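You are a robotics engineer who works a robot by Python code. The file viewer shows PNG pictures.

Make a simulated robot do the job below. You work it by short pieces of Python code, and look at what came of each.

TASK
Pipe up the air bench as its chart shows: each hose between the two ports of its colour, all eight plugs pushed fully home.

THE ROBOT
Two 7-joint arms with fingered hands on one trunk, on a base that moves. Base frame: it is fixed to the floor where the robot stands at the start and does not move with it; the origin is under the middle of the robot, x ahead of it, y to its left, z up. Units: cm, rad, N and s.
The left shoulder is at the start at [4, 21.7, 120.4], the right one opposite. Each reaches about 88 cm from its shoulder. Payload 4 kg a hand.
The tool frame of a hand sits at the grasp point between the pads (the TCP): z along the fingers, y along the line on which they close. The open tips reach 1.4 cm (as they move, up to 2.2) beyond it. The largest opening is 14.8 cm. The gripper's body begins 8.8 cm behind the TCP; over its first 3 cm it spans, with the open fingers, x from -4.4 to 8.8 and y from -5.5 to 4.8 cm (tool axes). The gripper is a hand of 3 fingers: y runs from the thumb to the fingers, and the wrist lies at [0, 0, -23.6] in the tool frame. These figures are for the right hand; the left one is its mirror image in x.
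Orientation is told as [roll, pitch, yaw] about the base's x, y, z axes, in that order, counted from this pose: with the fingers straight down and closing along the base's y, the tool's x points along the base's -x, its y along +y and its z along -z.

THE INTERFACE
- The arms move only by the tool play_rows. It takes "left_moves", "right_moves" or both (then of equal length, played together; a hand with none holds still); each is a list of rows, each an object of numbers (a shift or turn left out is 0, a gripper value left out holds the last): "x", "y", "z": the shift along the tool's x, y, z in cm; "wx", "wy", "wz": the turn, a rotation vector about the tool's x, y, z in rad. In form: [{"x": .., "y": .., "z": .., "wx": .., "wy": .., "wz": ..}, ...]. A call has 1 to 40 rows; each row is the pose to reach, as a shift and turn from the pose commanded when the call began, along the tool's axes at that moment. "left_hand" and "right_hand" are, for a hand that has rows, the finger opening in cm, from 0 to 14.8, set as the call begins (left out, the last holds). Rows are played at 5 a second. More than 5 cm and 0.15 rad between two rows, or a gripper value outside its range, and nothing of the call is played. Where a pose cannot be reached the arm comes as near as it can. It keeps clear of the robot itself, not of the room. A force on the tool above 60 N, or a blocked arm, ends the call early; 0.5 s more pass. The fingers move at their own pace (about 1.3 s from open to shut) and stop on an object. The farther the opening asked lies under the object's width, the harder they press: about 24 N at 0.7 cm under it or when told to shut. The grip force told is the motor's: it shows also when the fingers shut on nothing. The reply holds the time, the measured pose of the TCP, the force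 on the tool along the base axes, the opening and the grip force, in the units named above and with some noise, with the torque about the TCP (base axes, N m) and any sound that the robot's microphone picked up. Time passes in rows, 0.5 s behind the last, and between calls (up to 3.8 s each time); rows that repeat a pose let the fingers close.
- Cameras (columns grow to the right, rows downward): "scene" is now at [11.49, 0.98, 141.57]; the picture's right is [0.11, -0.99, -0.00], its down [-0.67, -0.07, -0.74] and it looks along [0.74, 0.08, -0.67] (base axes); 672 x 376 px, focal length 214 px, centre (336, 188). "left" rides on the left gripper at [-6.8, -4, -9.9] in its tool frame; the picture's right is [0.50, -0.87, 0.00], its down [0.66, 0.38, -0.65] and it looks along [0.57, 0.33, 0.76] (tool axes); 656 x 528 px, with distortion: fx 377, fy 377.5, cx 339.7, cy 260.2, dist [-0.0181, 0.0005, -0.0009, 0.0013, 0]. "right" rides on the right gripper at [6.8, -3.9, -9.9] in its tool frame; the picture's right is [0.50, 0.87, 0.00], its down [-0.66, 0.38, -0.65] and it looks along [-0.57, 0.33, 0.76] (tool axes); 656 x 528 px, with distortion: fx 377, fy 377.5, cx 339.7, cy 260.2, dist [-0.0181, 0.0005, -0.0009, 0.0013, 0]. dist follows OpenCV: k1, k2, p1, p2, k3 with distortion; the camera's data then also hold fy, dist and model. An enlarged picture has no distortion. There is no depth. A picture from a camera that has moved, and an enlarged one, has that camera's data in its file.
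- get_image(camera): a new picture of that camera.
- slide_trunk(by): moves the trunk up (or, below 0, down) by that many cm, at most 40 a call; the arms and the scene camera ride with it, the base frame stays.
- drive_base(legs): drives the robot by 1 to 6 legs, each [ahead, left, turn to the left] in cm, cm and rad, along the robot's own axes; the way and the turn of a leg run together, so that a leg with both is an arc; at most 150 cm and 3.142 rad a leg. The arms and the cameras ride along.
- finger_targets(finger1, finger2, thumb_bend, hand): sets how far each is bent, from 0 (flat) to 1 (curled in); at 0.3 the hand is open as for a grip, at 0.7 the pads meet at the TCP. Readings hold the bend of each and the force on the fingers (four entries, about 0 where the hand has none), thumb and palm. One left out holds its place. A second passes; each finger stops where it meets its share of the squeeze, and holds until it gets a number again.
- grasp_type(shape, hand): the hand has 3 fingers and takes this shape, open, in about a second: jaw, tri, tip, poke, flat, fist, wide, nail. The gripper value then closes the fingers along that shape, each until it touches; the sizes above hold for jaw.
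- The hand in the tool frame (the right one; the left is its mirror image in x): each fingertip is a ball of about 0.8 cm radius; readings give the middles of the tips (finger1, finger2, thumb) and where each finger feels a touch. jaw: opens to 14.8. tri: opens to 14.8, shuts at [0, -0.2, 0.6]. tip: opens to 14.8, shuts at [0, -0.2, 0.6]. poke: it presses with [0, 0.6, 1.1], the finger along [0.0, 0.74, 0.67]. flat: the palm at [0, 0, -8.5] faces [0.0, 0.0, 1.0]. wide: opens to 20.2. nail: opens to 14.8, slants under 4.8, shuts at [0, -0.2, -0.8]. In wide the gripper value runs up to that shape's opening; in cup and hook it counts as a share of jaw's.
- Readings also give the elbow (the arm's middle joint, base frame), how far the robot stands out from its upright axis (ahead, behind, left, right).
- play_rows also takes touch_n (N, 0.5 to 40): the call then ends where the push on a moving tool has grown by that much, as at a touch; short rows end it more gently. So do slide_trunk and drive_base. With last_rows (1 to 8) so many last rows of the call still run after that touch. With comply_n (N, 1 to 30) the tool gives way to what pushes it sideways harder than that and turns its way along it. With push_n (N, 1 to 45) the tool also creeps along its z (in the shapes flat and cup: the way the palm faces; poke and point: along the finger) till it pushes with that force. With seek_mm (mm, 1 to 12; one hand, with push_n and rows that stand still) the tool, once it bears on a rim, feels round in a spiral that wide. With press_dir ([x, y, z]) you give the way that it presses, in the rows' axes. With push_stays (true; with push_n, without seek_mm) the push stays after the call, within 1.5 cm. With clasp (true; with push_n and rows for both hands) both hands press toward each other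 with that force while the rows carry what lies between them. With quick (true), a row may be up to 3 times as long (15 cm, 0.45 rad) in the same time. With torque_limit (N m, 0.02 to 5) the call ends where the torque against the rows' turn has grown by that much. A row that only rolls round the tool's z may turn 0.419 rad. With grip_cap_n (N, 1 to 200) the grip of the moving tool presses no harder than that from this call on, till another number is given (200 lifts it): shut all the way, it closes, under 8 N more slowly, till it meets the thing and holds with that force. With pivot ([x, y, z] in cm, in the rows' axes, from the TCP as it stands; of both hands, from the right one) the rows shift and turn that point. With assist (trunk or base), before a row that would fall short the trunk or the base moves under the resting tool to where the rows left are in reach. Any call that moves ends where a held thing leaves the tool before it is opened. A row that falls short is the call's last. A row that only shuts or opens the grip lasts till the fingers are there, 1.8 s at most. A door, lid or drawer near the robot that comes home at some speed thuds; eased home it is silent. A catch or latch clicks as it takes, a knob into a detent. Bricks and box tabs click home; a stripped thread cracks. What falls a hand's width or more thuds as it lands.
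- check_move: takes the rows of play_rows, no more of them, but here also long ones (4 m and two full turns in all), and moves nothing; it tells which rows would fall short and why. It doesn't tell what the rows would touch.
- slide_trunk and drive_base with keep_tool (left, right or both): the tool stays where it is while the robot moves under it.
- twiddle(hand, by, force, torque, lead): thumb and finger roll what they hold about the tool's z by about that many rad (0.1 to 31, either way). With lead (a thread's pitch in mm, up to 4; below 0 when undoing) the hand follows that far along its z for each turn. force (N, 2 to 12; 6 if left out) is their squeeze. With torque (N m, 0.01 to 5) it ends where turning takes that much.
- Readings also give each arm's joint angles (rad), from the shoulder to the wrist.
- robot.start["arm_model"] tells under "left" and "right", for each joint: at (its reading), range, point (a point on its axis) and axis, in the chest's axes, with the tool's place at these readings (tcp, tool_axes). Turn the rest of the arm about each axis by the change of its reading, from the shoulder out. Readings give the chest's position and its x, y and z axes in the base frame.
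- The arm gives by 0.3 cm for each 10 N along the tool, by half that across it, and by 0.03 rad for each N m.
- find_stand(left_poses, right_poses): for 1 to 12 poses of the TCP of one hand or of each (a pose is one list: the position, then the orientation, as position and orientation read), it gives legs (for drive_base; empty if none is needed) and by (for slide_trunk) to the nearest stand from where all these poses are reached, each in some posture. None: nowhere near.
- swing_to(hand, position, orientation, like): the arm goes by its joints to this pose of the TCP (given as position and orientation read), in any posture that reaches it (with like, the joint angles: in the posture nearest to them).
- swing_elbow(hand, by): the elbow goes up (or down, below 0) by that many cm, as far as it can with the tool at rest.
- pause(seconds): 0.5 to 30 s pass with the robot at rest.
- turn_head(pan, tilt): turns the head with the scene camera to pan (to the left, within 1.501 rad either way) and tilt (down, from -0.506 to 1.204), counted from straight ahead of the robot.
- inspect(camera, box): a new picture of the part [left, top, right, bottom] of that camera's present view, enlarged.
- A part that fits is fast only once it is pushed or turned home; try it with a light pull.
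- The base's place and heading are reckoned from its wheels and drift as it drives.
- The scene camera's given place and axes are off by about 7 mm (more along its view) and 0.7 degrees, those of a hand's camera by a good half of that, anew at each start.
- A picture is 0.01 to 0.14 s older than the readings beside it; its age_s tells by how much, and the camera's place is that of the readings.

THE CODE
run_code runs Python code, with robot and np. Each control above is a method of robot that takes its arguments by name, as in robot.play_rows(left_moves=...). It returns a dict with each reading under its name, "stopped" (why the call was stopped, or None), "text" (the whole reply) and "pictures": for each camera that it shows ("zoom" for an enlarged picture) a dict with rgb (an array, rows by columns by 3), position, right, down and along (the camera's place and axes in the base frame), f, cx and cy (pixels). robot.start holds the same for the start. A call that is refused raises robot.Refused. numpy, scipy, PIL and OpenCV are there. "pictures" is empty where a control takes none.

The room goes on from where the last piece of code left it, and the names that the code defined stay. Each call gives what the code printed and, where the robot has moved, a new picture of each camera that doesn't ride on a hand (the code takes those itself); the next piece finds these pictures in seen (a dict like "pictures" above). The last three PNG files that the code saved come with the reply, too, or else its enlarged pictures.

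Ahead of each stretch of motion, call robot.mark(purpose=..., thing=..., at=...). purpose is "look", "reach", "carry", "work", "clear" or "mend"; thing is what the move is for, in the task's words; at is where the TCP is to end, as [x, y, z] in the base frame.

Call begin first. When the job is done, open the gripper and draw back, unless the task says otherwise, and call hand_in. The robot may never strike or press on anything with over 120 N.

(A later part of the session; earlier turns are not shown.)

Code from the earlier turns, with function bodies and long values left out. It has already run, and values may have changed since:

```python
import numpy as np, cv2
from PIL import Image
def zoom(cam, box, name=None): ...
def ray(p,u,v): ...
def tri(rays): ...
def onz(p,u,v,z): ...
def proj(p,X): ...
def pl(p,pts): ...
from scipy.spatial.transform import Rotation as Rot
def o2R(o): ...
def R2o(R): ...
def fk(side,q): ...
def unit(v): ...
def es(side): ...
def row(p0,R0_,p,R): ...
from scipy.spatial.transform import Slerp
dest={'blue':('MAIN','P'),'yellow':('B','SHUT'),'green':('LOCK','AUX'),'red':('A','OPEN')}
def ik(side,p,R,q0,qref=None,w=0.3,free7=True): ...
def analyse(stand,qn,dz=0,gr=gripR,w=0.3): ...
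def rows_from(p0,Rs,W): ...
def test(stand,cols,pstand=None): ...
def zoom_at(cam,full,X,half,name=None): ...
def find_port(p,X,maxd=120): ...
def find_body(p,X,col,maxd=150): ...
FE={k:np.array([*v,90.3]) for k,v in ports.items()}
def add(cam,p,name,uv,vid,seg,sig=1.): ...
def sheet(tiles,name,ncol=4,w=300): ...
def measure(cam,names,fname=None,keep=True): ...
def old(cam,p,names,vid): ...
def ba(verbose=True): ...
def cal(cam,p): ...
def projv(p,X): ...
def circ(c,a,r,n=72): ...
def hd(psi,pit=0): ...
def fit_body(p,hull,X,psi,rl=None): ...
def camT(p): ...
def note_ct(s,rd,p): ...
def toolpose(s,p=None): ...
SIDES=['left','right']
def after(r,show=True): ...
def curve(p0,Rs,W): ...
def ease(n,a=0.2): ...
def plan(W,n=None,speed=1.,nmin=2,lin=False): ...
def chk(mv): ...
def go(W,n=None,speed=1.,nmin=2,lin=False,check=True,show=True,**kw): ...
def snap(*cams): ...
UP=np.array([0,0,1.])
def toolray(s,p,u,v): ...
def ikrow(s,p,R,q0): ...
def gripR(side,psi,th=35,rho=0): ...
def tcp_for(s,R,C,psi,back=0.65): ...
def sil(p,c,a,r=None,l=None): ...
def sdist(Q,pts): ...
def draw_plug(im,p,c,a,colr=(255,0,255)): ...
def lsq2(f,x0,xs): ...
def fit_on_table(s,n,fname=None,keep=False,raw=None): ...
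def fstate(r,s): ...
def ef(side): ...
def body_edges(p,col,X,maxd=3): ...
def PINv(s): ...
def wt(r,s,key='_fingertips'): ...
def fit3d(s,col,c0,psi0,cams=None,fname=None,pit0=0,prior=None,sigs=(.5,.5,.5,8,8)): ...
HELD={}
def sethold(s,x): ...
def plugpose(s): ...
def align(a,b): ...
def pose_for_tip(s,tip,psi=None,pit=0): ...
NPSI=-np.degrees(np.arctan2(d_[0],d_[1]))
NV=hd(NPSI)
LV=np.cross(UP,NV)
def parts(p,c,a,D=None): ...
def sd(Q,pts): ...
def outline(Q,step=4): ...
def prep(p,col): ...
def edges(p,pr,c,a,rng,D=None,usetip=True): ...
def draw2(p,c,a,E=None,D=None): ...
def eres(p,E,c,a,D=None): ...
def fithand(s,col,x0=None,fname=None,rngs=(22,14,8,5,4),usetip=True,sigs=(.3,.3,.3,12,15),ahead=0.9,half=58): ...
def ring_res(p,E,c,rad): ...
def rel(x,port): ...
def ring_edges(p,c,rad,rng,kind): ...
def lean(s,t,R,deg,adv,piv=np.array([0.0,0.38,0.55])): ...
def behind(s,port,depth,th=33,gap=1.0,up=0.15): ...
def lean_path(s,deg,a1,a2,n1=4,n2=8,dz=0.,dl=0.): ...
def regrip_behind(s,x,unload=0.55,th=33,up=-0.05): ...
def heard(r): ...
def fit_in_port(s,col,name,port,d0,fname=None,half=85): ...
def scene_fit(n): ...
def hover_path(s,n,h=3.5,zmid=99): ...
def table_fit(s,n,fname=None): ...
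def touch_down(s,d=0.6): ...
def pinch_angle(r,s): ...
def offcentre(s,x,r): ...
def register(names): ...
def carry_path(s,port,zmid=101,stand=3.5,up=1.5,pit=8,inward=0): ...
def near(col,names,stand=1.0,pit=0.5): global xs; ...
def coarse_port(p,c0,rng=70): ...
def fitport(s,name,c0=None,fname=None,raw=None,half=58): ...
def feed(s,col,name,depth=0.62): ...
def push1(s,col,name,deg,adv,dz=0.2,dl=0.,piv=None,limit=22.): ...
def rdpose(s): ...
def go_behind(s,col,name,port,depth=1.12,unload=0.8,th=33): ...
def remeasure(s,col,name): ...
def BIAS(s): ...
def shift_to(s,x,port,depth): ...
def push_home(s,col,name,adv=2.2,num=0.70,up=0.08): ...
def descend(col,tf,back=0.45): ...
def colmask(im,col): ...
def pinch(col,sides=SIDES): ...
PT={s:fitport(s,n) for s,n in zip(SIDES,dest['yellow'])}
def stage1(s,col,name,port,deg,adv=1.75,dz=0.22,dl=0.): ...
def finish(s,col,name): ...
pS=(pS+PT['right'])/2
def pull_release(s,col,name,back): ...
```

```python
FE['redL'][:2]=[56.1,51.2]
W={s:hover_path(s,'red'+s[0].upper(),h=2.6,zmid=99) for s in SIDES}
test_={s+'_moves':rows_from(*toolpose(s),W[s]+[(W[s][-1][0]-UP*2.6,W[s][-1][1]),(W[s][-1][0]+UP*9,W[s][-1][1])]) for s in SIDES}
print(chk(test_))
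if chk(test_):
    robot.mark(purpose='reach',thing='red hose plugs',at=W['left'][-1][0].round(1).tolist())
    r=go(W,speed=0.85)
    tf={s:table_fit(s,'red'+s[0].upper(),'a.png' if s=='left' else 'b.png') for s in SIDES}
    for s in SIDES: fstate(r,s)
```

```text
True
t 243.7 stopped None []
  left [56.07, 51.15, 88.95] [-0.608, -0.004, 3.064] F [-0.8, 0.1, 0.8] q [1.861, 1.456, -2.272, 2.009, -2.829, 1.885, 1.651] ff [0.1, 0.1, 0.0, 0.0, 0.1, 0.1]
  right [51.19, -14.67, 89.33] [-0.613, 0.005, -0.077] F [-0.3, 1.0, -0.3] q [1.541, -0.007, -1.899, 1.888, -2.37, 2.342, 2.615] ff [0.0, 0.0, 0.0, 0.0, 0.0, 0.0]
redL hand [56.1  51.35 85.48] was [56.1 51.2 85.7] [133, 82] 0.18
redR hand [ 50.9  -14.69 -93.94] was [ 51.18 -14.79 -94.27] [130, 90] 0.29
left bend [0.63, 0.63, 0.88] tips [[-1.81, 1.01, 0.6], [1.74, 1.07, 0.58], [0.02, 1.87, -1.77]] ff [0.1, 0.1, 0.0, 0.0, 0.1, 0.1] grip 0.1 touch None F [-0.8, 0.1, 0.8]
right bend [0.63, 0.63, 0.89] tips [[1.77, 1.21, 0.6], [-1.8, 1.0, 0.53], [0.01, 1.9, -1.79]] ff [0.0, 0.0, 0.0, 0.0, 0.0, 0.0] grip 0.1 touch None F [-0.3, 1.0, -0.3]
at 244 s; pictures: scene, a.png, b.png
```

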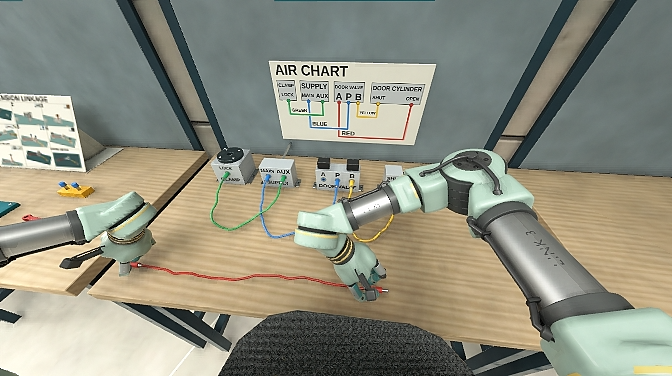

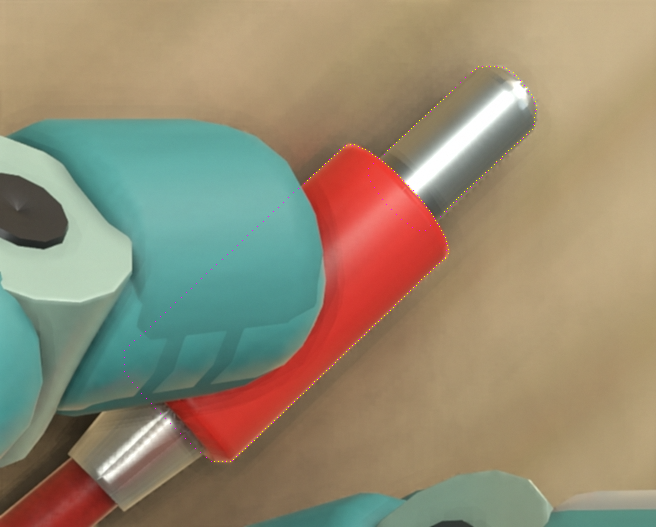

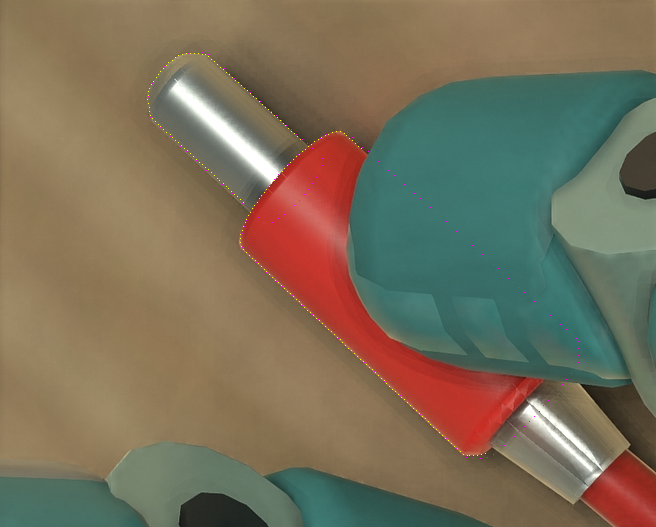

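```python
r=descend('red',tf)
print(r['left_orientation'],r['left_joint angles'])
```

```text
stopped in row 7 (right hand): the force on the tool changed by as much as was asked; the commanded pose now lies on the row's line, as far along as the tool got
left bend [0.63, 0.63, 0.9] tips [[-1.81, 1.01, 0.6], [1.72, 1.15, 0.54], [0.02, 1.91, -1.7]] ff [0.4, 0.2, 0.0, 0.1, 0.0, 0.0] grip 0.0 touch [[-1.51, 1.36, 1.67], None, None] F [0.4, 0.0, 1.3]
  tgt [56.09 51.14 86.64] [56.12 51.08 86.88] [56.05, 51.13, 87.1]
redL hand [55.9  51.3  85.31] was [56.1  51.35 85.48] [162, 86] 0.55
  off centre 0.24 ahead 0.2
right bend [0.63, 0.63, 0.9] tips [[1.72, 1.05, 0.71], [-1.8, 1.04, 0.58], [0.01, 1.9, -1.79]] ff [2.5, 1.0, 0.0, 0.1, 0.0, 0.0] grip 1.2 touch [[1.47, 1.3, 1.65], [-1.54, 1.37, 1.57], None] F [-0.2, 0.1, 3.7]
  tgt [ 50.91 -14.47  86.64] [ 50.94 -14.35  87.  ] [50.9, -14.45, 87.05]
redR hand [ 50.88 -14.63 -94.41] was [ 50.9  -14.69 -93.94] [187, 99] 0.61
  off centre -0.04 ahead 0.28
[-0.609, 0.005, 3.064] [1.796, 1.435, -2.274, 1.993, -2.82, 1.812, 1.731]
at 246 s; pictures: scene, a.png, b.png
```

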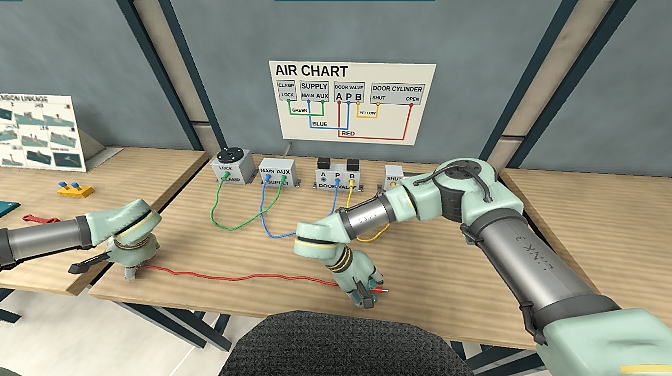

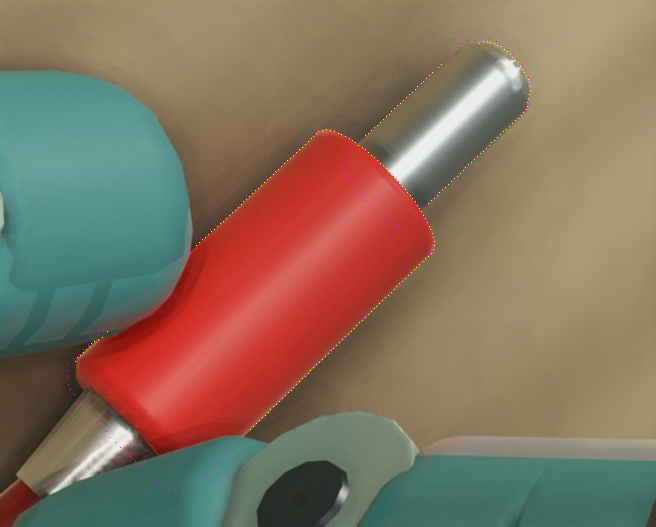

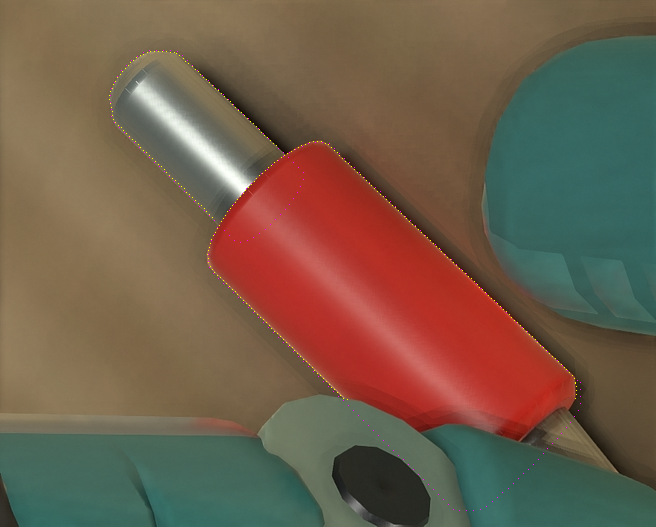

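```python
import inspect as _i
Image.fromarray(robot.get_image(camera='scene')['pictures']['scene']['rgb']).resize((1344,752)).save('c.png')
Image.fromarray(robot.get_image(camera='left')['pictures']['left']['rgb']).save('a.png')
Image.fromarray(robot.get_image(camera='right')['pictures']['right']['rgb']).save('b.png')
```

```text
at 246 s; pictures: c.png, a.png, b.png
```

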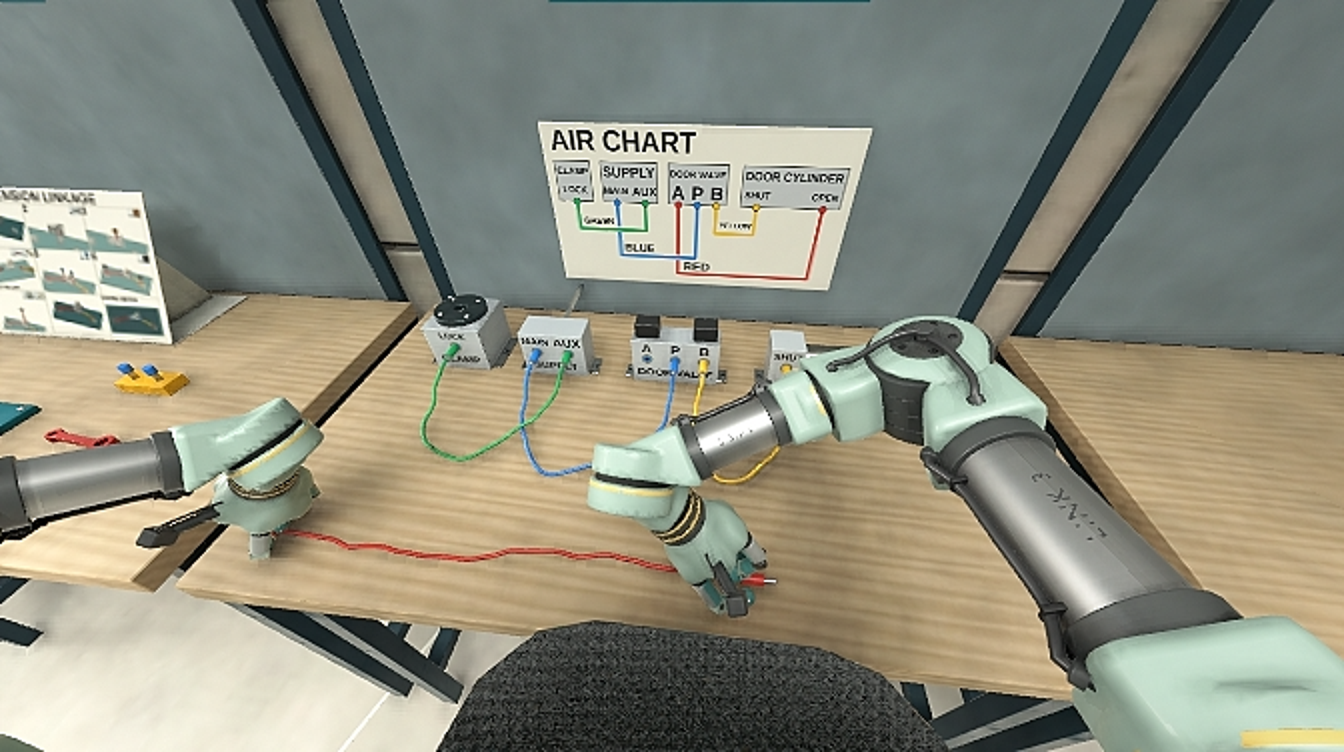

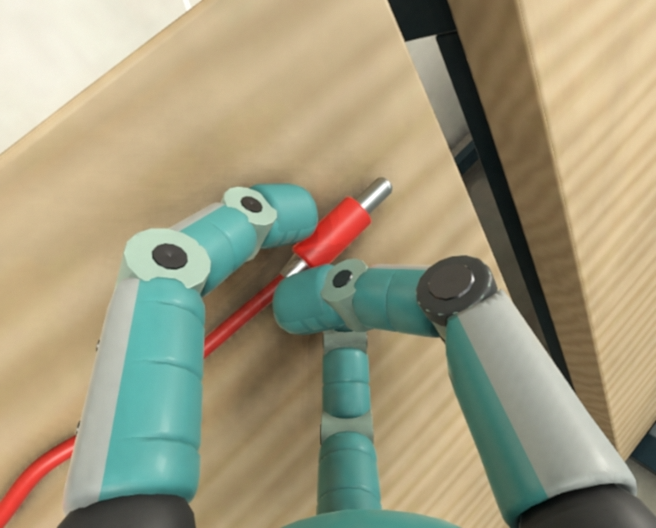

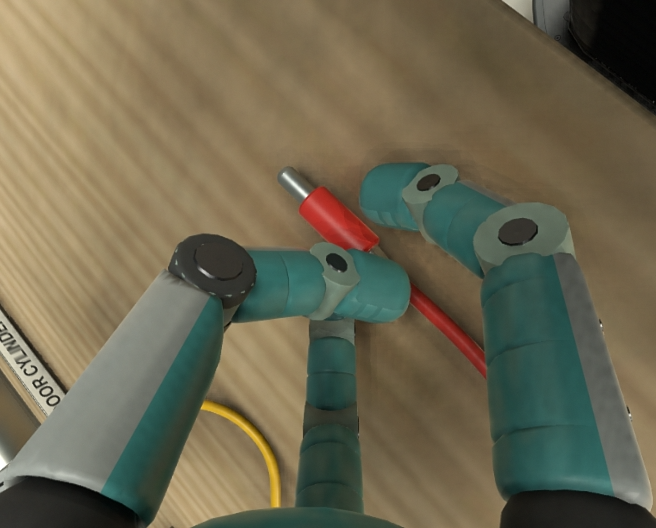

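```python
W={}
for s,dd in (('left',0.13),('right',None)):
    d,L=offcentre(s,tf[s],r);t,R=toolpose(s);print(s,d)
    if dd is not None: d=dd
    W[s]=[(t+L*d+UP*(0.04+0.03*max(r[s+'_finger forces'][:2])),R)]
r=go(W,n=1,lin=True,show=False)
for s in SIDES: fstate(r,s);print(toolpose(s)[0],offcentre(s,tf[s],r)[0])
if max(max(r[s+'_finger forces'][:2]) for s in SIDES)<1.0:
    r=pinch('red')
```

```text
left 0.2388565122642563
right -0.03540318645496725
left bend [0.63, 0.63, 0.89] tips [[-1.77, 1.06, 0.48], [1.87, 1.13, 0.61], [-0.01, 1.82, -1.78]] ff [0.0, 0.0, 0.1, 0.0, 0.0, 0.0] grip 0.0 touch None F [0.1, 0.5, 0.3]
[55.97 51.07 86.93] 0.09126523299146934
right bend [0.65, 0.63, 0.9] tips [[1.63, 0.69, 0.61], [-1.8, 1.04, 0.58], [0.01, 2.01, -1.82]] ff [0.0, 0.1, 0.0, 0.0, 0.0, 0.0] grip 0.1 touch None F [-0.1, 0.3, -0.8]
[ 50.95 -14.4   86.99] -0.05497619778916764
left bend [0.71, 0.7, 0.92] tips [[-1.06, 0.09, 0.21], [1.1, 0.21, 0.18], [0.0, 2.0, -2.09]] ff [8.8, 9.0, 0.0, 0.1, 0.0, 0.0] grip 8.6 touch [[-0.59, 0.32, 0.8], [0.68, 0.35, 0.83], None] F [-0.7, -0.3, 0.4]
('spacing', np.float64(2.16), np.float64(1.27), 'z', np.float64(86.68), np.float64(86.06))
right bend [0.71, 0.7, 0.92] tips [[1.1, 0.11, 0.21], [-1.08, 0.36, 0.18], [0.05, 1.82, -1.9]] ff [10.0, 10.1, 0.1, 0.0, 0.0, 0.0] grip 10.2 touch [[0.53, 0.31, 0.97], [-0.63, 0.5, 0.82], None] F [-0.3, 0.7, -0.6]
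('spacing', np.float64(2.19), np.float64(1.18), 'z', np.float64(86.7), np.float64(86.02))
left plug [56.14 51.64 85.92 83.81  4.07] tip [56.47 54.6  86.13] in tool [0.12 0.1  1.16] [ 0.03 -0.86  0.51] n [113, 86] med 0.09
right plug [ 50.75 -14.7   85.93 -90.63   3.77] tip [ 50.72 -17.68  86.13] in tool [0.18 0.33 1.06] [-0.06 -0.85  0.52] n [105, 111] med 0.12
at 249 s; pictures: scene, a.png, b.png
```

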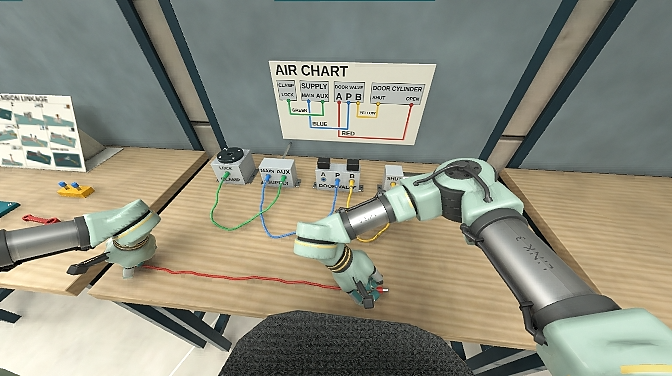

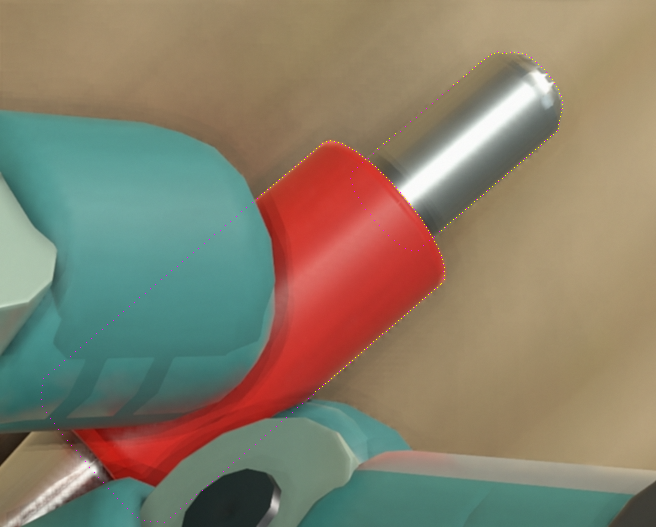

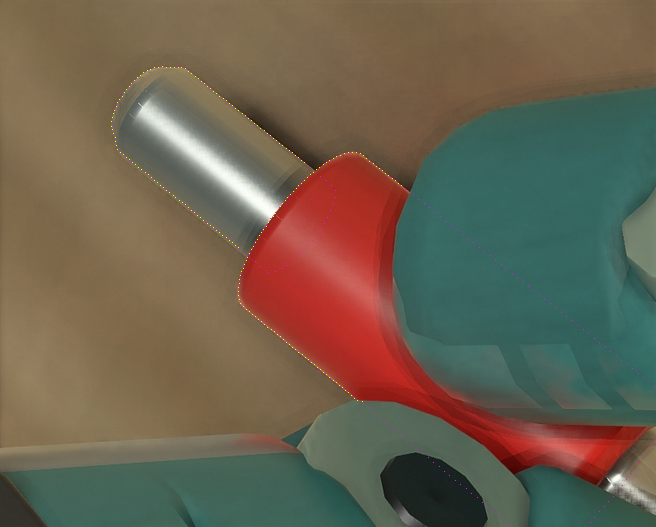

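```python
def redW(inl,inr,lift=7.5):
    W={}
    for s,port,inw,sg in (('left','A',inl,-1),('right','OPEN',inr,1)):
        t,R=toolpose(s);pe,Re=pose_for_tip(s,FE[port]-NV*3.5+UP*1.5,pit=10);sl=Slerp([0,1],Rot.from_matrix([R,Re]))
        path=carry_path(s,port,zmid=102,inward=inw,pit=10)
        p0=t+UP*2.5+LV*sg*0.4
        p1=t+UP*(lift+2)+(pe-t)*[1,1,0]*0.1+LV*sg*(2.5 if s=='left' else 3.5)
        W[s]=[(p0,R),(p1,sl(0.08).as_matrix())]+path
    return W
W=redW(-4,3.5)
mv=plan(W,speed=0.7);n=len(mv['left_moves']);print(n,chk(mv))
T0={s:toolpose(s) for s in SIDES}
def rowpose(s,a):
    t,R=T0[s];return t+R@np.array([a['x'],a['y'],a['z']]),R@Rot.from_rotvec([a['wx'],a['wy'],a['wz']]).as_matrix()
def need(P,D,k=7):
    u=np.linspace(0,1,60)[:,None];p0,p3=P;p1=p0-D[0]*k;p2=p3-D[1]*k
    B=(1-u)**3*p0+3*(1-u)**2*u*p1+3*(1-u)*u**2*p2+u**3*p3
    return np.linalg.norm(np.diff(B,axis=0),axis=1).sum()
for i in range(n):
    P=[];D=[];tt=[]
    for s in SIDES:
        t,R=rowpose(s,mv[s+'_moves'][i]);d=R@HELD[s][1];P.append(t+R@HELD[s][0]-d*3);D.append(d);tt.append(t.round(1))
    print(i,tt,round(np.linalg.norm(P[0]-P[1]),1),round(need(P,D,12),1),[round(np.degrees(np.arctan2(d[1],d[0]))) for d in D])
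```

```text
28 True
0 [array([56. , 51. , 87.6]), array([ 51. , -14.2,  87.6])] 60.4 60.4 [84, -91]
1 [array([55.9, 50.8, 88.7]), array([ 51. , -14. ,  88.6])] 60.0 60.0 [84, -91]
2 [array([56. , 50.4, 90.1]), array([ 51. , -14. ,  90.1])] 59.5 59.6 [84, -91]
3 [array([56.2, 49.4, 91.9]), array([ 51.5, -14. ,  92.2])] 58.5 58.5 [83, -89]
4 [array([56.9, 47.5, 93.8]), array([ 52.6, -14. ,  94.6])] 56.6 56.7 [81, -87]
5 [array([57.7, 45.2, 95.5]), array([ 53.8, -14. ,  96.4])] 54.4 54.5 [79, -84]
6 [array([58.5, 43.1, 96.7]), array([ 54.9, -14.2,  97.5])] 52.5 52.7 [76, -81]
7 [array([59.4, 40.9, 97.7]), array([ 56. , -14.9,  98.4])] 51.1 51.4 [73, -77]
8 [array([60.3, 38.6, 98.6]), array([ 57.2, -16. ,  99.3])] 49.9 50.5 [69, -73]
9 [array([61.4, 36.2, 99.4]), array([ 58.3, -17.4, 100. ])] 49.1 49.9 [65, -68]
10 [array([ 62.5,  33.7, 100.2]), array([ 59.5, -19. , 100.7])] 48.4 49.7 [60, -63]
11 [array([ 63.6,  31.2, 100.8]), array([ 60.7, -20.7, 101.2])] 48.0 49.6 [54, -58]
12 [array([ 64.9,  28.8, 101.4]), array([ 62. , -22.6, 101.6])] 47.6 49.7 [49, -53]
13 [array([ 66.1,  26.3, 101.7]), array([ 63.2, -24.4, 101.9])] 47.2 49.8 [44, -48]
14 [array([ 67.4,  23.9, 102. ]), array([ 64.5, -26.1, 102. ])] 46.9 50.0 [39, -44]
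15 [array([ 68.6,  21.5, 102. ]), array([ 65.8, -27.9, 102. ])] 46.6 50.3 [34, -39]
16 [array([ 70.1,  19.2, 101.9]), array([ 67.3, -30. , 101.8])] 46.7 50.9 [29, -34]
17 [array([ 71.6,  16.7, 101.6]), array([ 68.8, -32.3, 101.5])] 47.0 51.7 [24, -29]
18 [array([ 73.2,  14.3, 101.2]), array([ 70.3, -34.7, 101.2])] 47.4 52.6 [18, -24]
19 [array([ 74.9,  12. , 100.8]), array([ 71.8, -37. , 100.7])] 47.8 53.4 [13, -20]
20 [array([ 76.4,   9.7, 100.2]), array([ 73.2, -39.2, 100.1])] 48.1 54.1 [8, -15]
21 [array([77.7,  7.6, 99.5]), array([ 74.5, -41.1,  99.4])] 48.3 54.6 [4, -12]
22 [array([78.8,  5.8, 98.7]), array([ 75.6, -42.6,  98.7])] 48.2 54.8 [1, -9]
23 [array([79.7,  4.2, 97.4]), array([ 76.5, -43.7,  97.5])] 47.9 54.6 [-1, -7]
24 [array([80.3,  3.1, 95.7]), array([ 77.1, -44.4,  95.8])] 47.6 54.5 [-3, -6]
25 [array([80.7,  2.3, 94.2]), array([ 77.5, -44.9,  94.2])] 47.4 54.3 [-3, -5]
26 [array([80.9,  1.8, 93. ]), array([ 77.8, -45.2,  93.1])] 47.2 54.1 [-4, -4]
27 [array([81. ,  1.5, 92.4]), array([ 78. , -45.4,  92.4])] 47.0 54.0 [-4, -4]
at 249 s; pictures: scene
```

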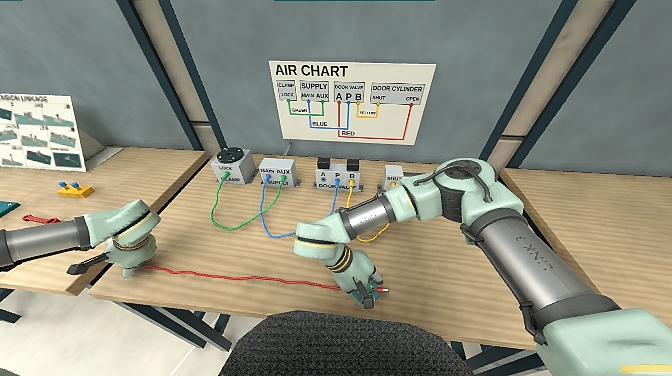

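```python
W={}
for s,port,inw,sg in (('left','A',-2.0,-1),('right','OPEN',1.5,1)):
    t,R=toolpose(s);pe,Re=pose_for_tip(s,FE[port]-NV*3.5+UP*1.5,pit=10);sl=Slerp([0,1],Rot.from_matrix([R,Re]))
    path=carry_path(s,port,zmid=103.5,inward=inw,pit=10)
    p0=t+UP*2.5+LV*sg*0.4
    p1=t+UP*10.5+(pe-t)*[1,1,0]*0.1+LV*sg*(1.5 if s=='left' else 2.5)
    W[s]=[(p0,R),(p1,sl(0.08).as_matrix())]+path
mv=plan(W,speed=0.7);n=len(mv['left_moves']);T0={s:toolpose(s) for s in SIDES};nd=[]
for i in range(n):
    P=[];D=[]
    for s in SIDES:
        t,R=rowpose(s,mv[s+'_moves'][i]);d=R@HELD[s][1];P.append(t+R@HELD[s][0]-d*3);D.append(d)
    nd.append(round(float(need(P,D,12)),1))
print(n,nd)
assert max(nd[5:])<57.5
robot.mark(purpose='carry',thing='red hose to A and OPEN',at=W['left'][-1][0].round(1).tolist())
r=go(W,speed=0.7,show=False);print(r['stopped'],heard(r))
for s in SIDES: fstate(r,s);print(r[s+'_position'],r[s+'_joint angles'])
xs={s:fithand(s,'red',None,'a.png' if s=='left' else 'b.png',half=66) for s in SIDES}
PT={s:fitport(s,n_) for s,n_ in zip(SIDES,dest['red'])}
for s in SIDES: print(rel(xs[s],PT[s]))
Image.fromarray(robot.get_image(camera='scene')['pictures']['scene']['rgb']).resize((1344,752)).save('c.png')
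```

```text
29 [60.4, 60.1, 59.6, 58.9, 57.7, 56.3, 54.9, 53.9, 53.1, 52.6, 52.3, 52.2, 52.2, 52.3, 52.5, 52.6, 52.8, 53.2, 53.7, 54.2, 54.6, 54.9, 54.9, 54.8, 54.6, 54.4, 54.3, 54.1, 54.0]
None []
left bend [0.71, 0.7, 0.89] tips [[-1.03, 0.16, 0.23], [1.1, 0.21, 0.18], [0.0, 2.0, -2.09]] ff [9.8, 9.7, 0.0, 0.0, 0.0, 0.0] grip 9.9 touch [[-0.46, 0.2, 0.63], [0.6, 0.3, 0.72], None] F [-0.1, 0.0, -0.8]
[81.11, 1.67, 92.45] [1.627, 0.499, -1.939, 1.813, -2.772, 1.382, 1.255]
right bend [0.71, 0.7, 0.9] tips [[0.92, 0.13, 0.06], [-1.07, 0.19, 0.22], [0.05, 1.84, -2.15]] ff [10.1, 10.2, 0.0, 0.0, 0.0, 0.0] grip 10.5 touch [[0.53, 0.37, 0.69], [-0.55, 0.39, 0.68], None] F [0.3, 0.0, 0.6]
[77.94, -45.52, 92.6] [1.756, 0.935, -2.14, 1.756, -2.541, 0.883, 1.079]
left plug [81.87  1.54 91.62  3.26 21.13] tip [84.65  1.7  92.69] in tool [0.07 0.03 1.06] [-0.09 -0.94  0.33] n [121, 125] med 0.38
right plug [ 78.42 -45.64  91.52  -8.69  24.61] tip [ 81.11 -46.05  92.76] in tool [0.12 0.26 1.13] [ 0.01 -0.96  0.29] n [113, 131] med 0.37
left A [88.395, 0.858, 90.344] n [120, 120] med 0.45 score 60
right OPEN [84.76, -46.177, 90.327] n [120, 120] med 0.4 score 60
[-3.8   0.57  2.35  7.36 21.13]
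[-3.65 -0.13  2.44 -4.58 24.61]
at 257 s; pictures: scene, a.png, b.png, c.png
```

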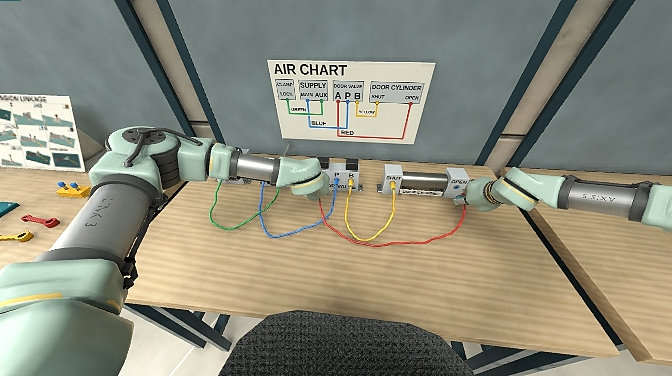

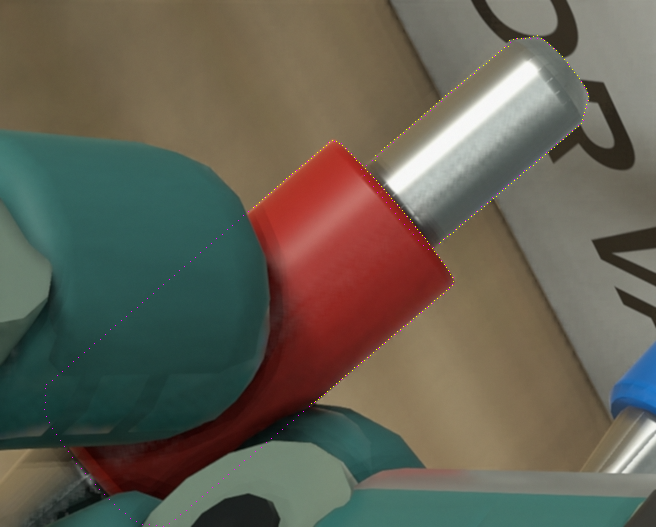

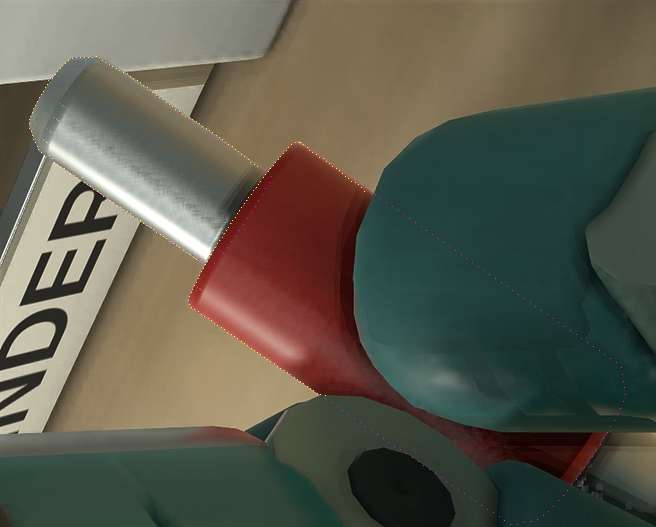

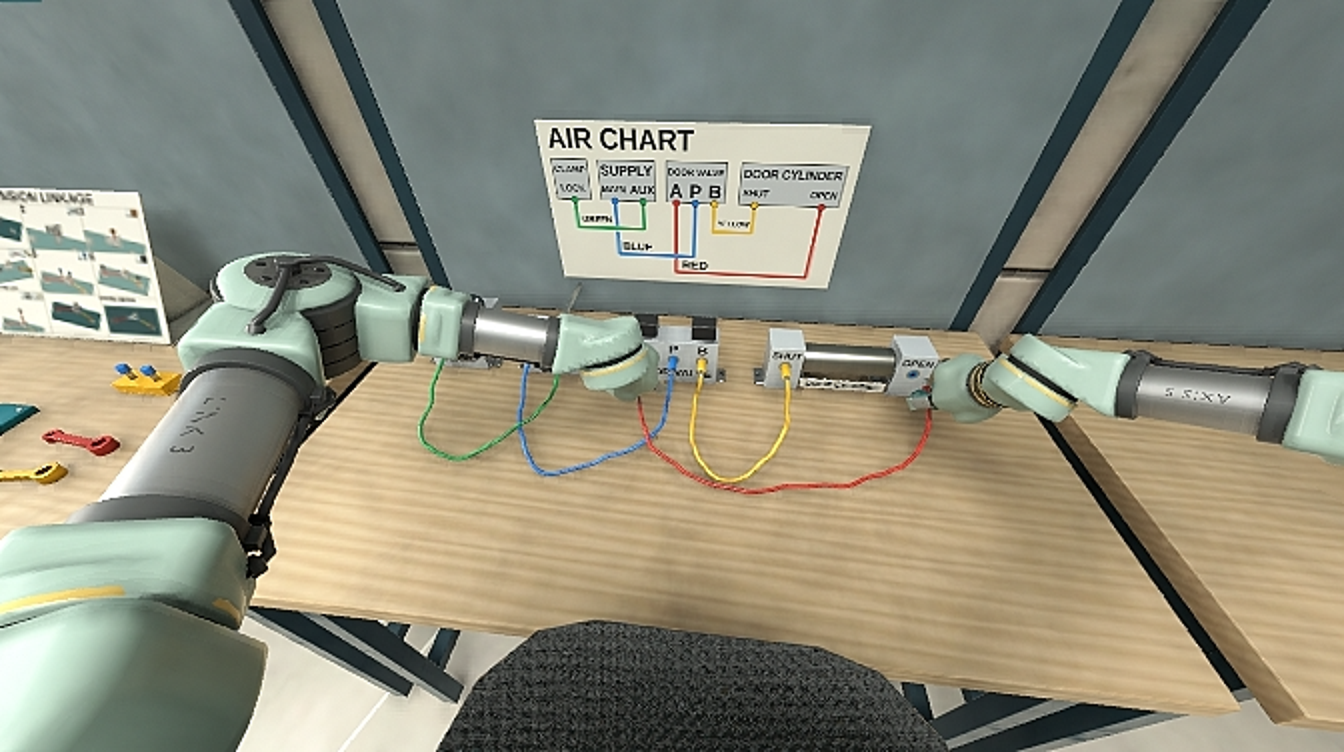

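```python
import types
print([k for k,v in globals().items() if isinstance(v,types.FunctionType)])
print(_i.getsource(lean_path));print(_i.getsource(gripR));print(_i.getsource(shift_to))
Image.fromarray(robot.get_image(camera='left')['pictures']['left']['rgb']).save('a.png')
Image.fromarray(robot.get_image(camera='right')['pictures']['right']['rgb']).save('b.png')
for s in SIDES:
    sethold(s,xs[s]);p,R=pose_for_tip(s,PT[s]-NV*1.0,pit=-0.5);print(s,p,np.degrees(np.arcsin(R[:,2]@NV)),np.degrees(np.arcsin(R[:,2]@LV)))
```

```text
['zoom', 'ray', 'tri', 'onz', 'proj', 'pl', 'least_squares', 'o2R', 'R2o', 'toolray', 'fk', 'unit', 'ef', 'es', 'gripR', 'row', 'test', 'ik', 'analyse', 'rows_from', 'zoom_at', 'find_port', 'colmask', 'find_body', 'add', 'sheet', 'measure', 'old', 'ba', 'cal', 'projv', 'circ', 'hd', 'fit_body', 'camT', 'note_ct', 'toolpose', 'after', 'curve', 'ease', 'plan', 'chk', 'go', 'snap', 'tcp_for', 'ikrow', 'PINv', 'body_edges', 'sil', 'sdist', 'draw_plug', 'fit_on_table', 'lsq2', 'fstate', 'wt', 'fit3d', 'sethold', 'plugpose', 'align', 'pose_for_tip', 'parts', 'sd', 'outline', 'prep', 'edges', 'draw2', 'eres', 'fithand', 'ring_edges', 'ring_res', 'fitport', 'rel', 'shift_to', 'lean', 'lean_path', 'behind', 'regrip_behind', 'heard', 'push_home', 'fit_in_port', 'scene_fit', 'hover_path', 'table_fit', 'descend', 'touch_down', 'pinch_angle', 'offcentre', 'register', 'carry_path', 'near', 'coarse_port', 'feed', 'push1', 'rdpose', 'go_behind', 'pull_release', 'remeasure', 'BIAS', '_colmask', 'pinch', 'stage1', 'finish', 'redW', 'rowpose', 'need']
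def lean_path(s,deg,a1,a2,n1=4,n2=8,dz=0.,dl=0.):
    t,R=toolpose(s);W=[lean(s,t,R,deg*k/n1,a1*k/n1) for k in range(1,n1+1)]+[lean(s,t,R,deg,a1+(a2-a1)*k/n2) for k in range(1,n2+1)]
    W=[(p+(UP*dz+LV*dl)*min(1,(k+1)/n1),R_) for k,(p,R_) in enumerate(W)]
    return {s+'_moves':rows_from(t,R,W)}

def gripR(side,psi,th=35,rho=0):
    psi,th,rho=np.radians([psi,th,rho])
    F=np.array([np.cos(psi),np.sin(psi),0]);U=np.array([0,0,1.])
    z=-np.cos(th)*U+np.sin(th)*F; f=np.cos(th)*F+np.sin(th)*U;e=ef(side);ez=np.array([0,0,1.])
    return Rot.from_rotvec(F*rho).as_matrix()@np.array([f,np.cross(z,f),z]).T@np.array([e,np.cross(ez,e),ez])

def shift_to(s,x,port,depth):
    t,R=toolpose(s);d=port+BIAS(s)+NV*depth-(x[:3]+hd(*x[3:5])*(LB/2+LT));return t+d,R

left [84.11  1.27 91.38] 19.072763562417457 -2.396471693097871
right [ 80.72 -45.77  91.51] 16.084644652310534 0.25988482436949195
at 257 s; pictures: a.png, b.png
```

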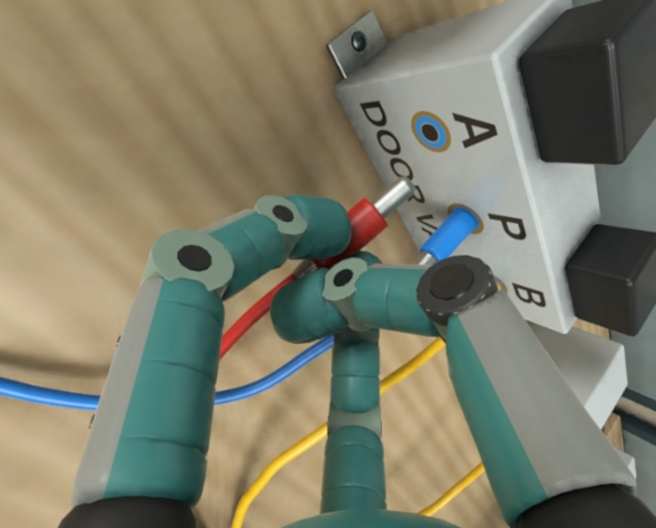

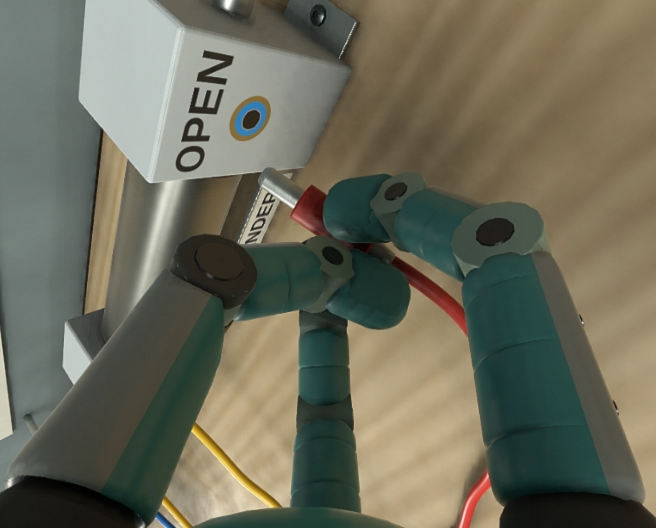

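```python
r=near('red',dict(zip(SIDES,dest['red'])),pit=-0.5)
pA=PT['left'].copy();pO=PT['right'].copy()
```

```text
None
left bend [0.71, 0.7, 0.91] tips [[-1.03, 0.16, 0.23], [1.09, 0.11, 0.17], [0.0, 2.0, -2.09]] ff [10.0, 9.8, 0.0, 0.0, 0.1, 0.0] grip 10.2 touch [[-0.47, 0.28, 0.62], [0.58, 0.24, 0.84], None] F [0.1, 0.2, -0.5]
left plug [84.35  1.17 90.37 -1.54  1.34] tip [87.34  1.09 90.44] in tool [0.05 0.03 1.05] [-0.13 -0.94  0.3 ] n [125, 106] med 0.37
left A [88.282, 0.9, 90.325] n [120, 119] med 0.92 score 58
   REL [-0.96  0.13  0.11  2.56  1.34] tilt 19.0
right bend [0.71, 0.7, 0.89] tips [[0.87, 0.24, 0.09], [-1.07, 0.19, 0.22], [0.05, 1.84, -2.15]] ff [10.6, 10.7, 0.1, 0.1, 0.1, 0.0] grip 10.7 touch [[0.5, 0.29, 0.67], [-0.7, 0.28, 0.76], None] F [0.4, 0.1, -0.2]
right plug [ 80.83 -45.95  90.44  -9.06   1.12] tip [ 83.78 -46.42  90.5 ] in tool [0.2  0.25 0.95] [ 0.1  -0.96  0.26] n [108, 109] med 0.34
right OPEN [84.788, -46.214, 90.175] n [120, 120] med 0.37 score 60
   REL [-0.99 -0.28  0.32 -4.95  1.12] tilt 16.3
at 259 s; pictures: scene, a.png, b.png
```

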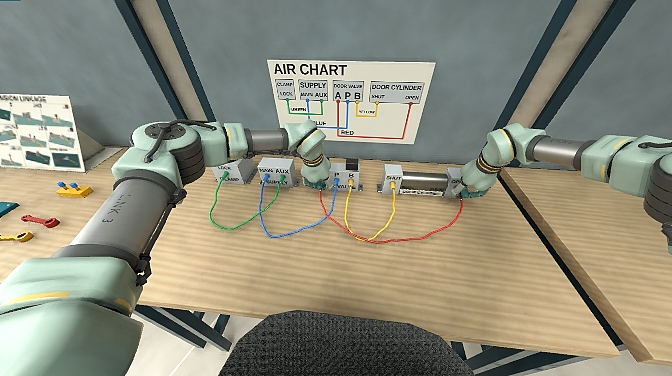

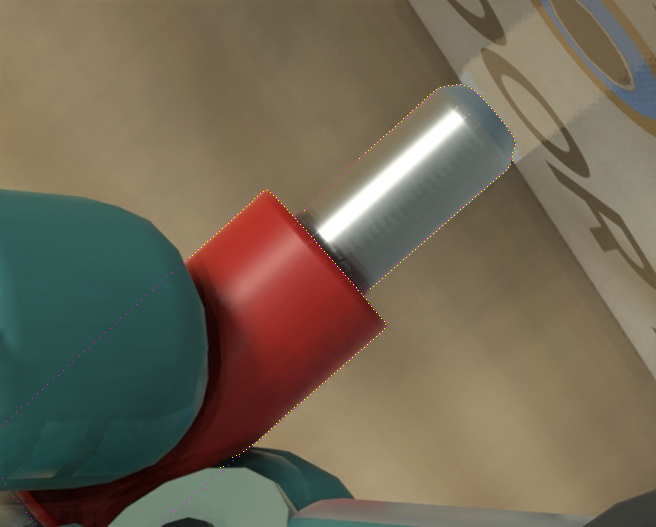

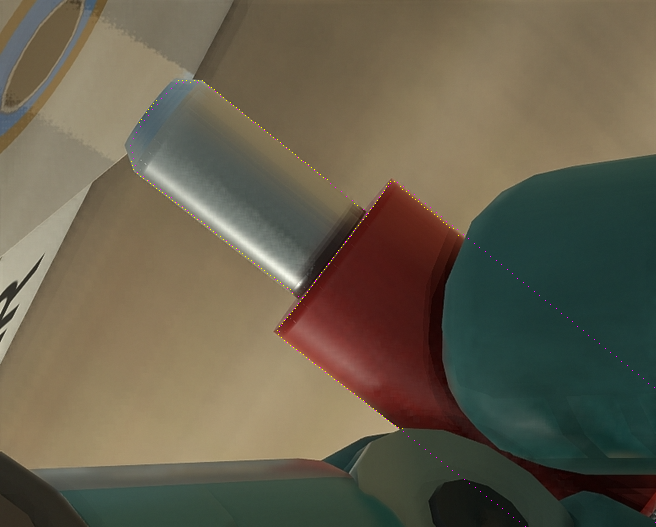

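```python
s='right';remeasure(s,'red','OPEN');sethold(s,xs[s])
p,R=pose_for_tip(s,PT[s]+BIAS(s)-NV*0.7,psi=NPSI+1.0,pit=0.5)
robot.mark(purpose='work',thing='red plug into OPEN',at=(p+NV*2.2).round(1).tolist())
r=go({s:[(p,R)]},n=3,show=False);fstate(r,s)
remeasure(s,'red','OPEN');fitport(s,'OPEN',PT[s],'a.png')
```

```text
right plug [ 80.84 -45.91  90.38  -9.16   1.06] tip [ 83.79 -46.38  90.44] in tool [0.16 0.26 1.01] [ 0.1  -0.96  0.26] n [109, 101] med 0.4
right OPEN [84.787, -46.215, 90.179] n [120, 120] med 0.37 score 60
   REL [-0.98 -0.24  0.26 -5.06  1.06]
right bend [0.71, 0.7, 0.91] tips [[0.79, 0.26, 0.15], [-1.15, 0.06, 0.18], [0.05, 1.84, -2.15]] ff [10.0, 10.4, 0.1, 0.0, 0.0, 0.0] grip 10.3 touch [[0.35, 0.42, 0.71], [-0.69, 0.27, 0.8], None] F [0.6, 0.3, -0.2]
right plug [ 81.04 -45.77  90.22  -6.83  -1.89] tip [ 84.01 -46.13  90.12] in tool [0.08 0.35 1.09] [ 0.17 -0.94  0.3 ] n [101, 98] med 0.36
right OPEN [84.76, -46.051, 90.281] n [97, 120] med 0.29 score 53
   REL [-0.75 -0.13 -0.16 -2.73 -1.89]
right OPEN [84.767, -46.038, 90.252] n [95, 120] med 0.26 score 52
at 261 s; pictures: scene, b.png, a.png
```

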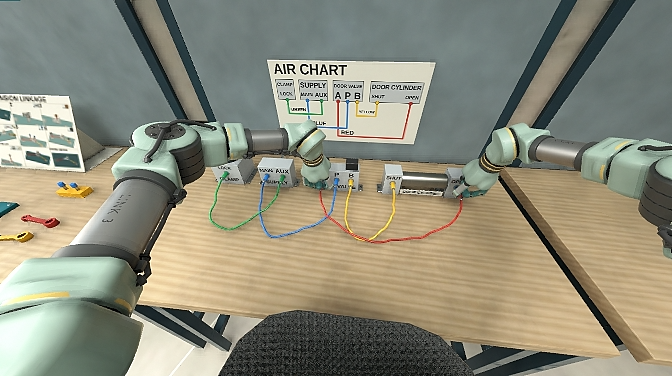

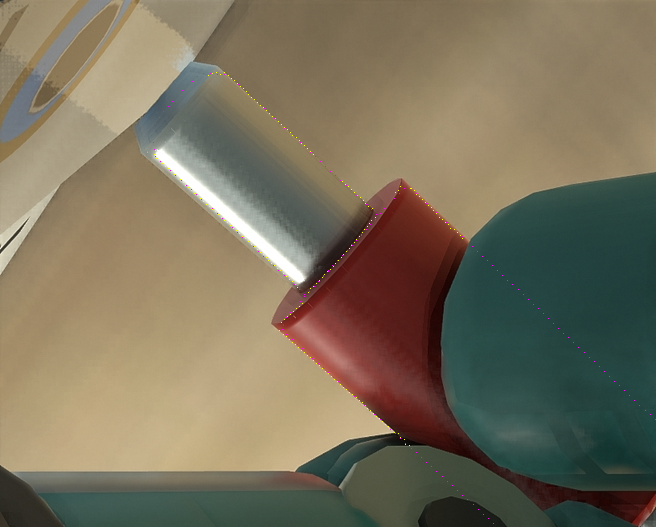

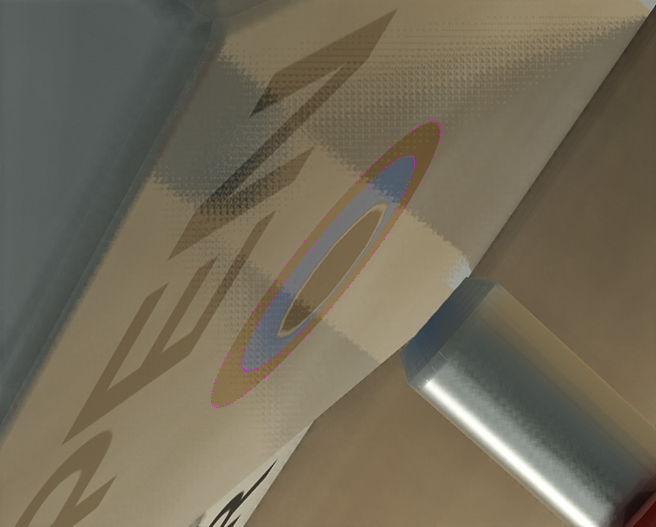

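```python
s='right';c=xs[s][:3].copy();out=[]
for k,(dp,dy) in enumerate(((3,-4),(1,-3),(5,-5))):
    x0=np.r_[c+NV*0.08+UP*0.08,NPSI+dy,dp]
    x=fithand(s,'red',x0,'abc'[k]+'.png',rngs=(14,8,5,4),ahead=1.4,half=68);out.append(x);print(rel(x,PT[s]))
```

```text
right plug [ 81.12 -45.8   90.23  -9.25   2.98] tip [ 84.07 -46.28  90.39] in tool [0.11 0.27 1.11] [ 0.21 -0.95  0.21] n [81, 115] med 0.41
[-0.67 -0.28  0.11 -5.15  2.98]
right plug [ 81.12 -45.79  90.22  -9.24   2.71] tip [ 84.07 -46.27  90.36] in tool [0.1  0.27 1.12] [ 0.21 -0.95  0.22] n [81, 116] med 0.41
[-0.67 -0.27  0.08 -5.14  2.71]
right plug [ 81.12 -45.8   90.23  -9.03   2.46] tip [ 84.07 -46.27  90.36] in tool [0.11 0.27 1.11] [ 0.2  -0.95  0.22] n [82, 119] med 0.43
[-0.67 -0.27  0.08 -4.93  2.46]
at 261 s; pictures: a.png, b.png, c.png
```

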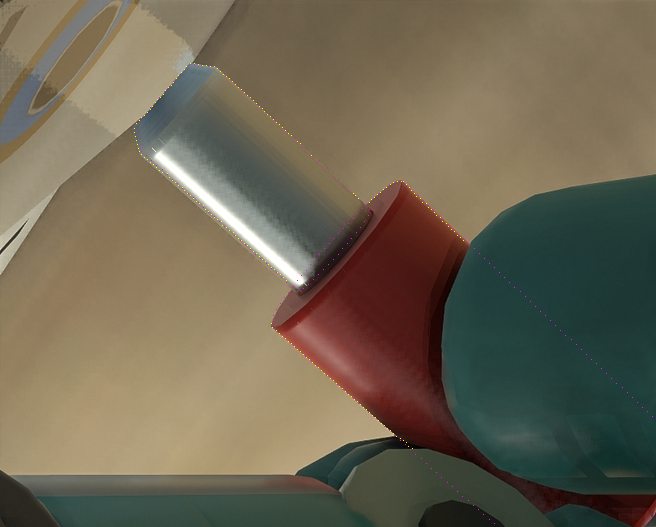

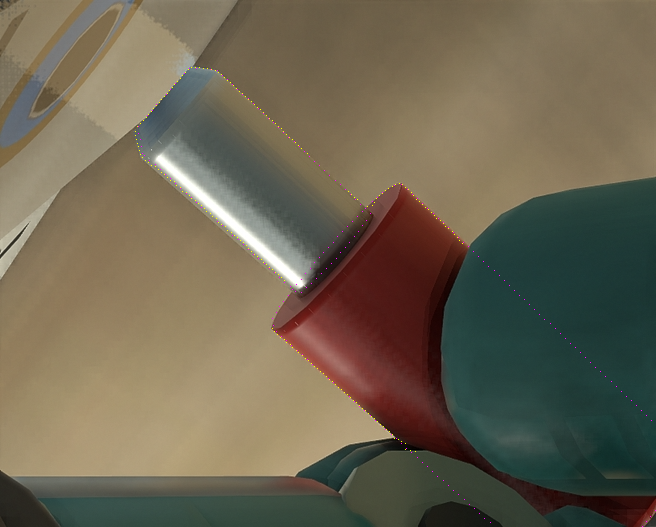

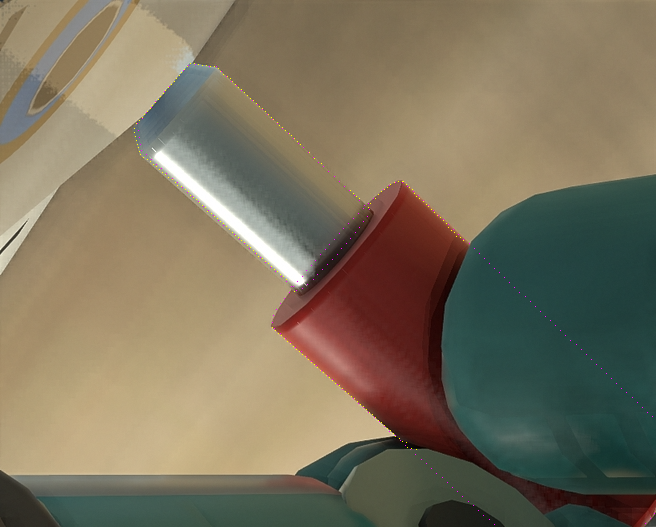

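```python
s='right';xs[s]=np.mean(out,0);PT[s]=np.mean([fitport(s,'OPEN',PT[s]) for _ in range(2)],0);print(rel(xs[s],PT[s]))
pO=PT[s].copy()
r=feed(s,'red','OPEN')
```

```text
right OPEN [84.768, -46.035, 90.244] n [98, 120] med 0.25 score 52
right OPEN [84.768, -46.035, 90.246] n [96, 120] med 0.26 score 53
[-0.68 -0.29  0.13 -5.07  2.72]
right bend [0.71, 0.7, 0.9] tips [[0.79, 0.26, 0.15], [-1.15, 0.06, 0.18], [0.05, 1.84, -2.15]] ff [10.0, 10.8, 0.1, 0.0, 0.0, 0.1] grip 10.5 touch [[0.46, 0.49, 0.72], [-0.66, 0.25, 0.95], None] F [-0.5, -0.5, -0.3]
stopped in row 7 (right hand): the force on the tool changed by as much as was asked; the commanded pose now lies on the row's line, as far along as the tool got
right OPEN [84.868, -46.031, 90.158] n [1, 20] med 0.2 score 30
right plug [ 82.26 -45.72  90.15  -6.14  -0.51] tip [ 85.23 -46.04  90.12] in tool [0.14 0.3  1.06] [ 0.16 -0.95  0.27] n [74, 0] med 0.19
   REL [ 0.36  0.01 -0.03 -2.04 -0.51]
at 264 s; pictures: scene, a.png
```

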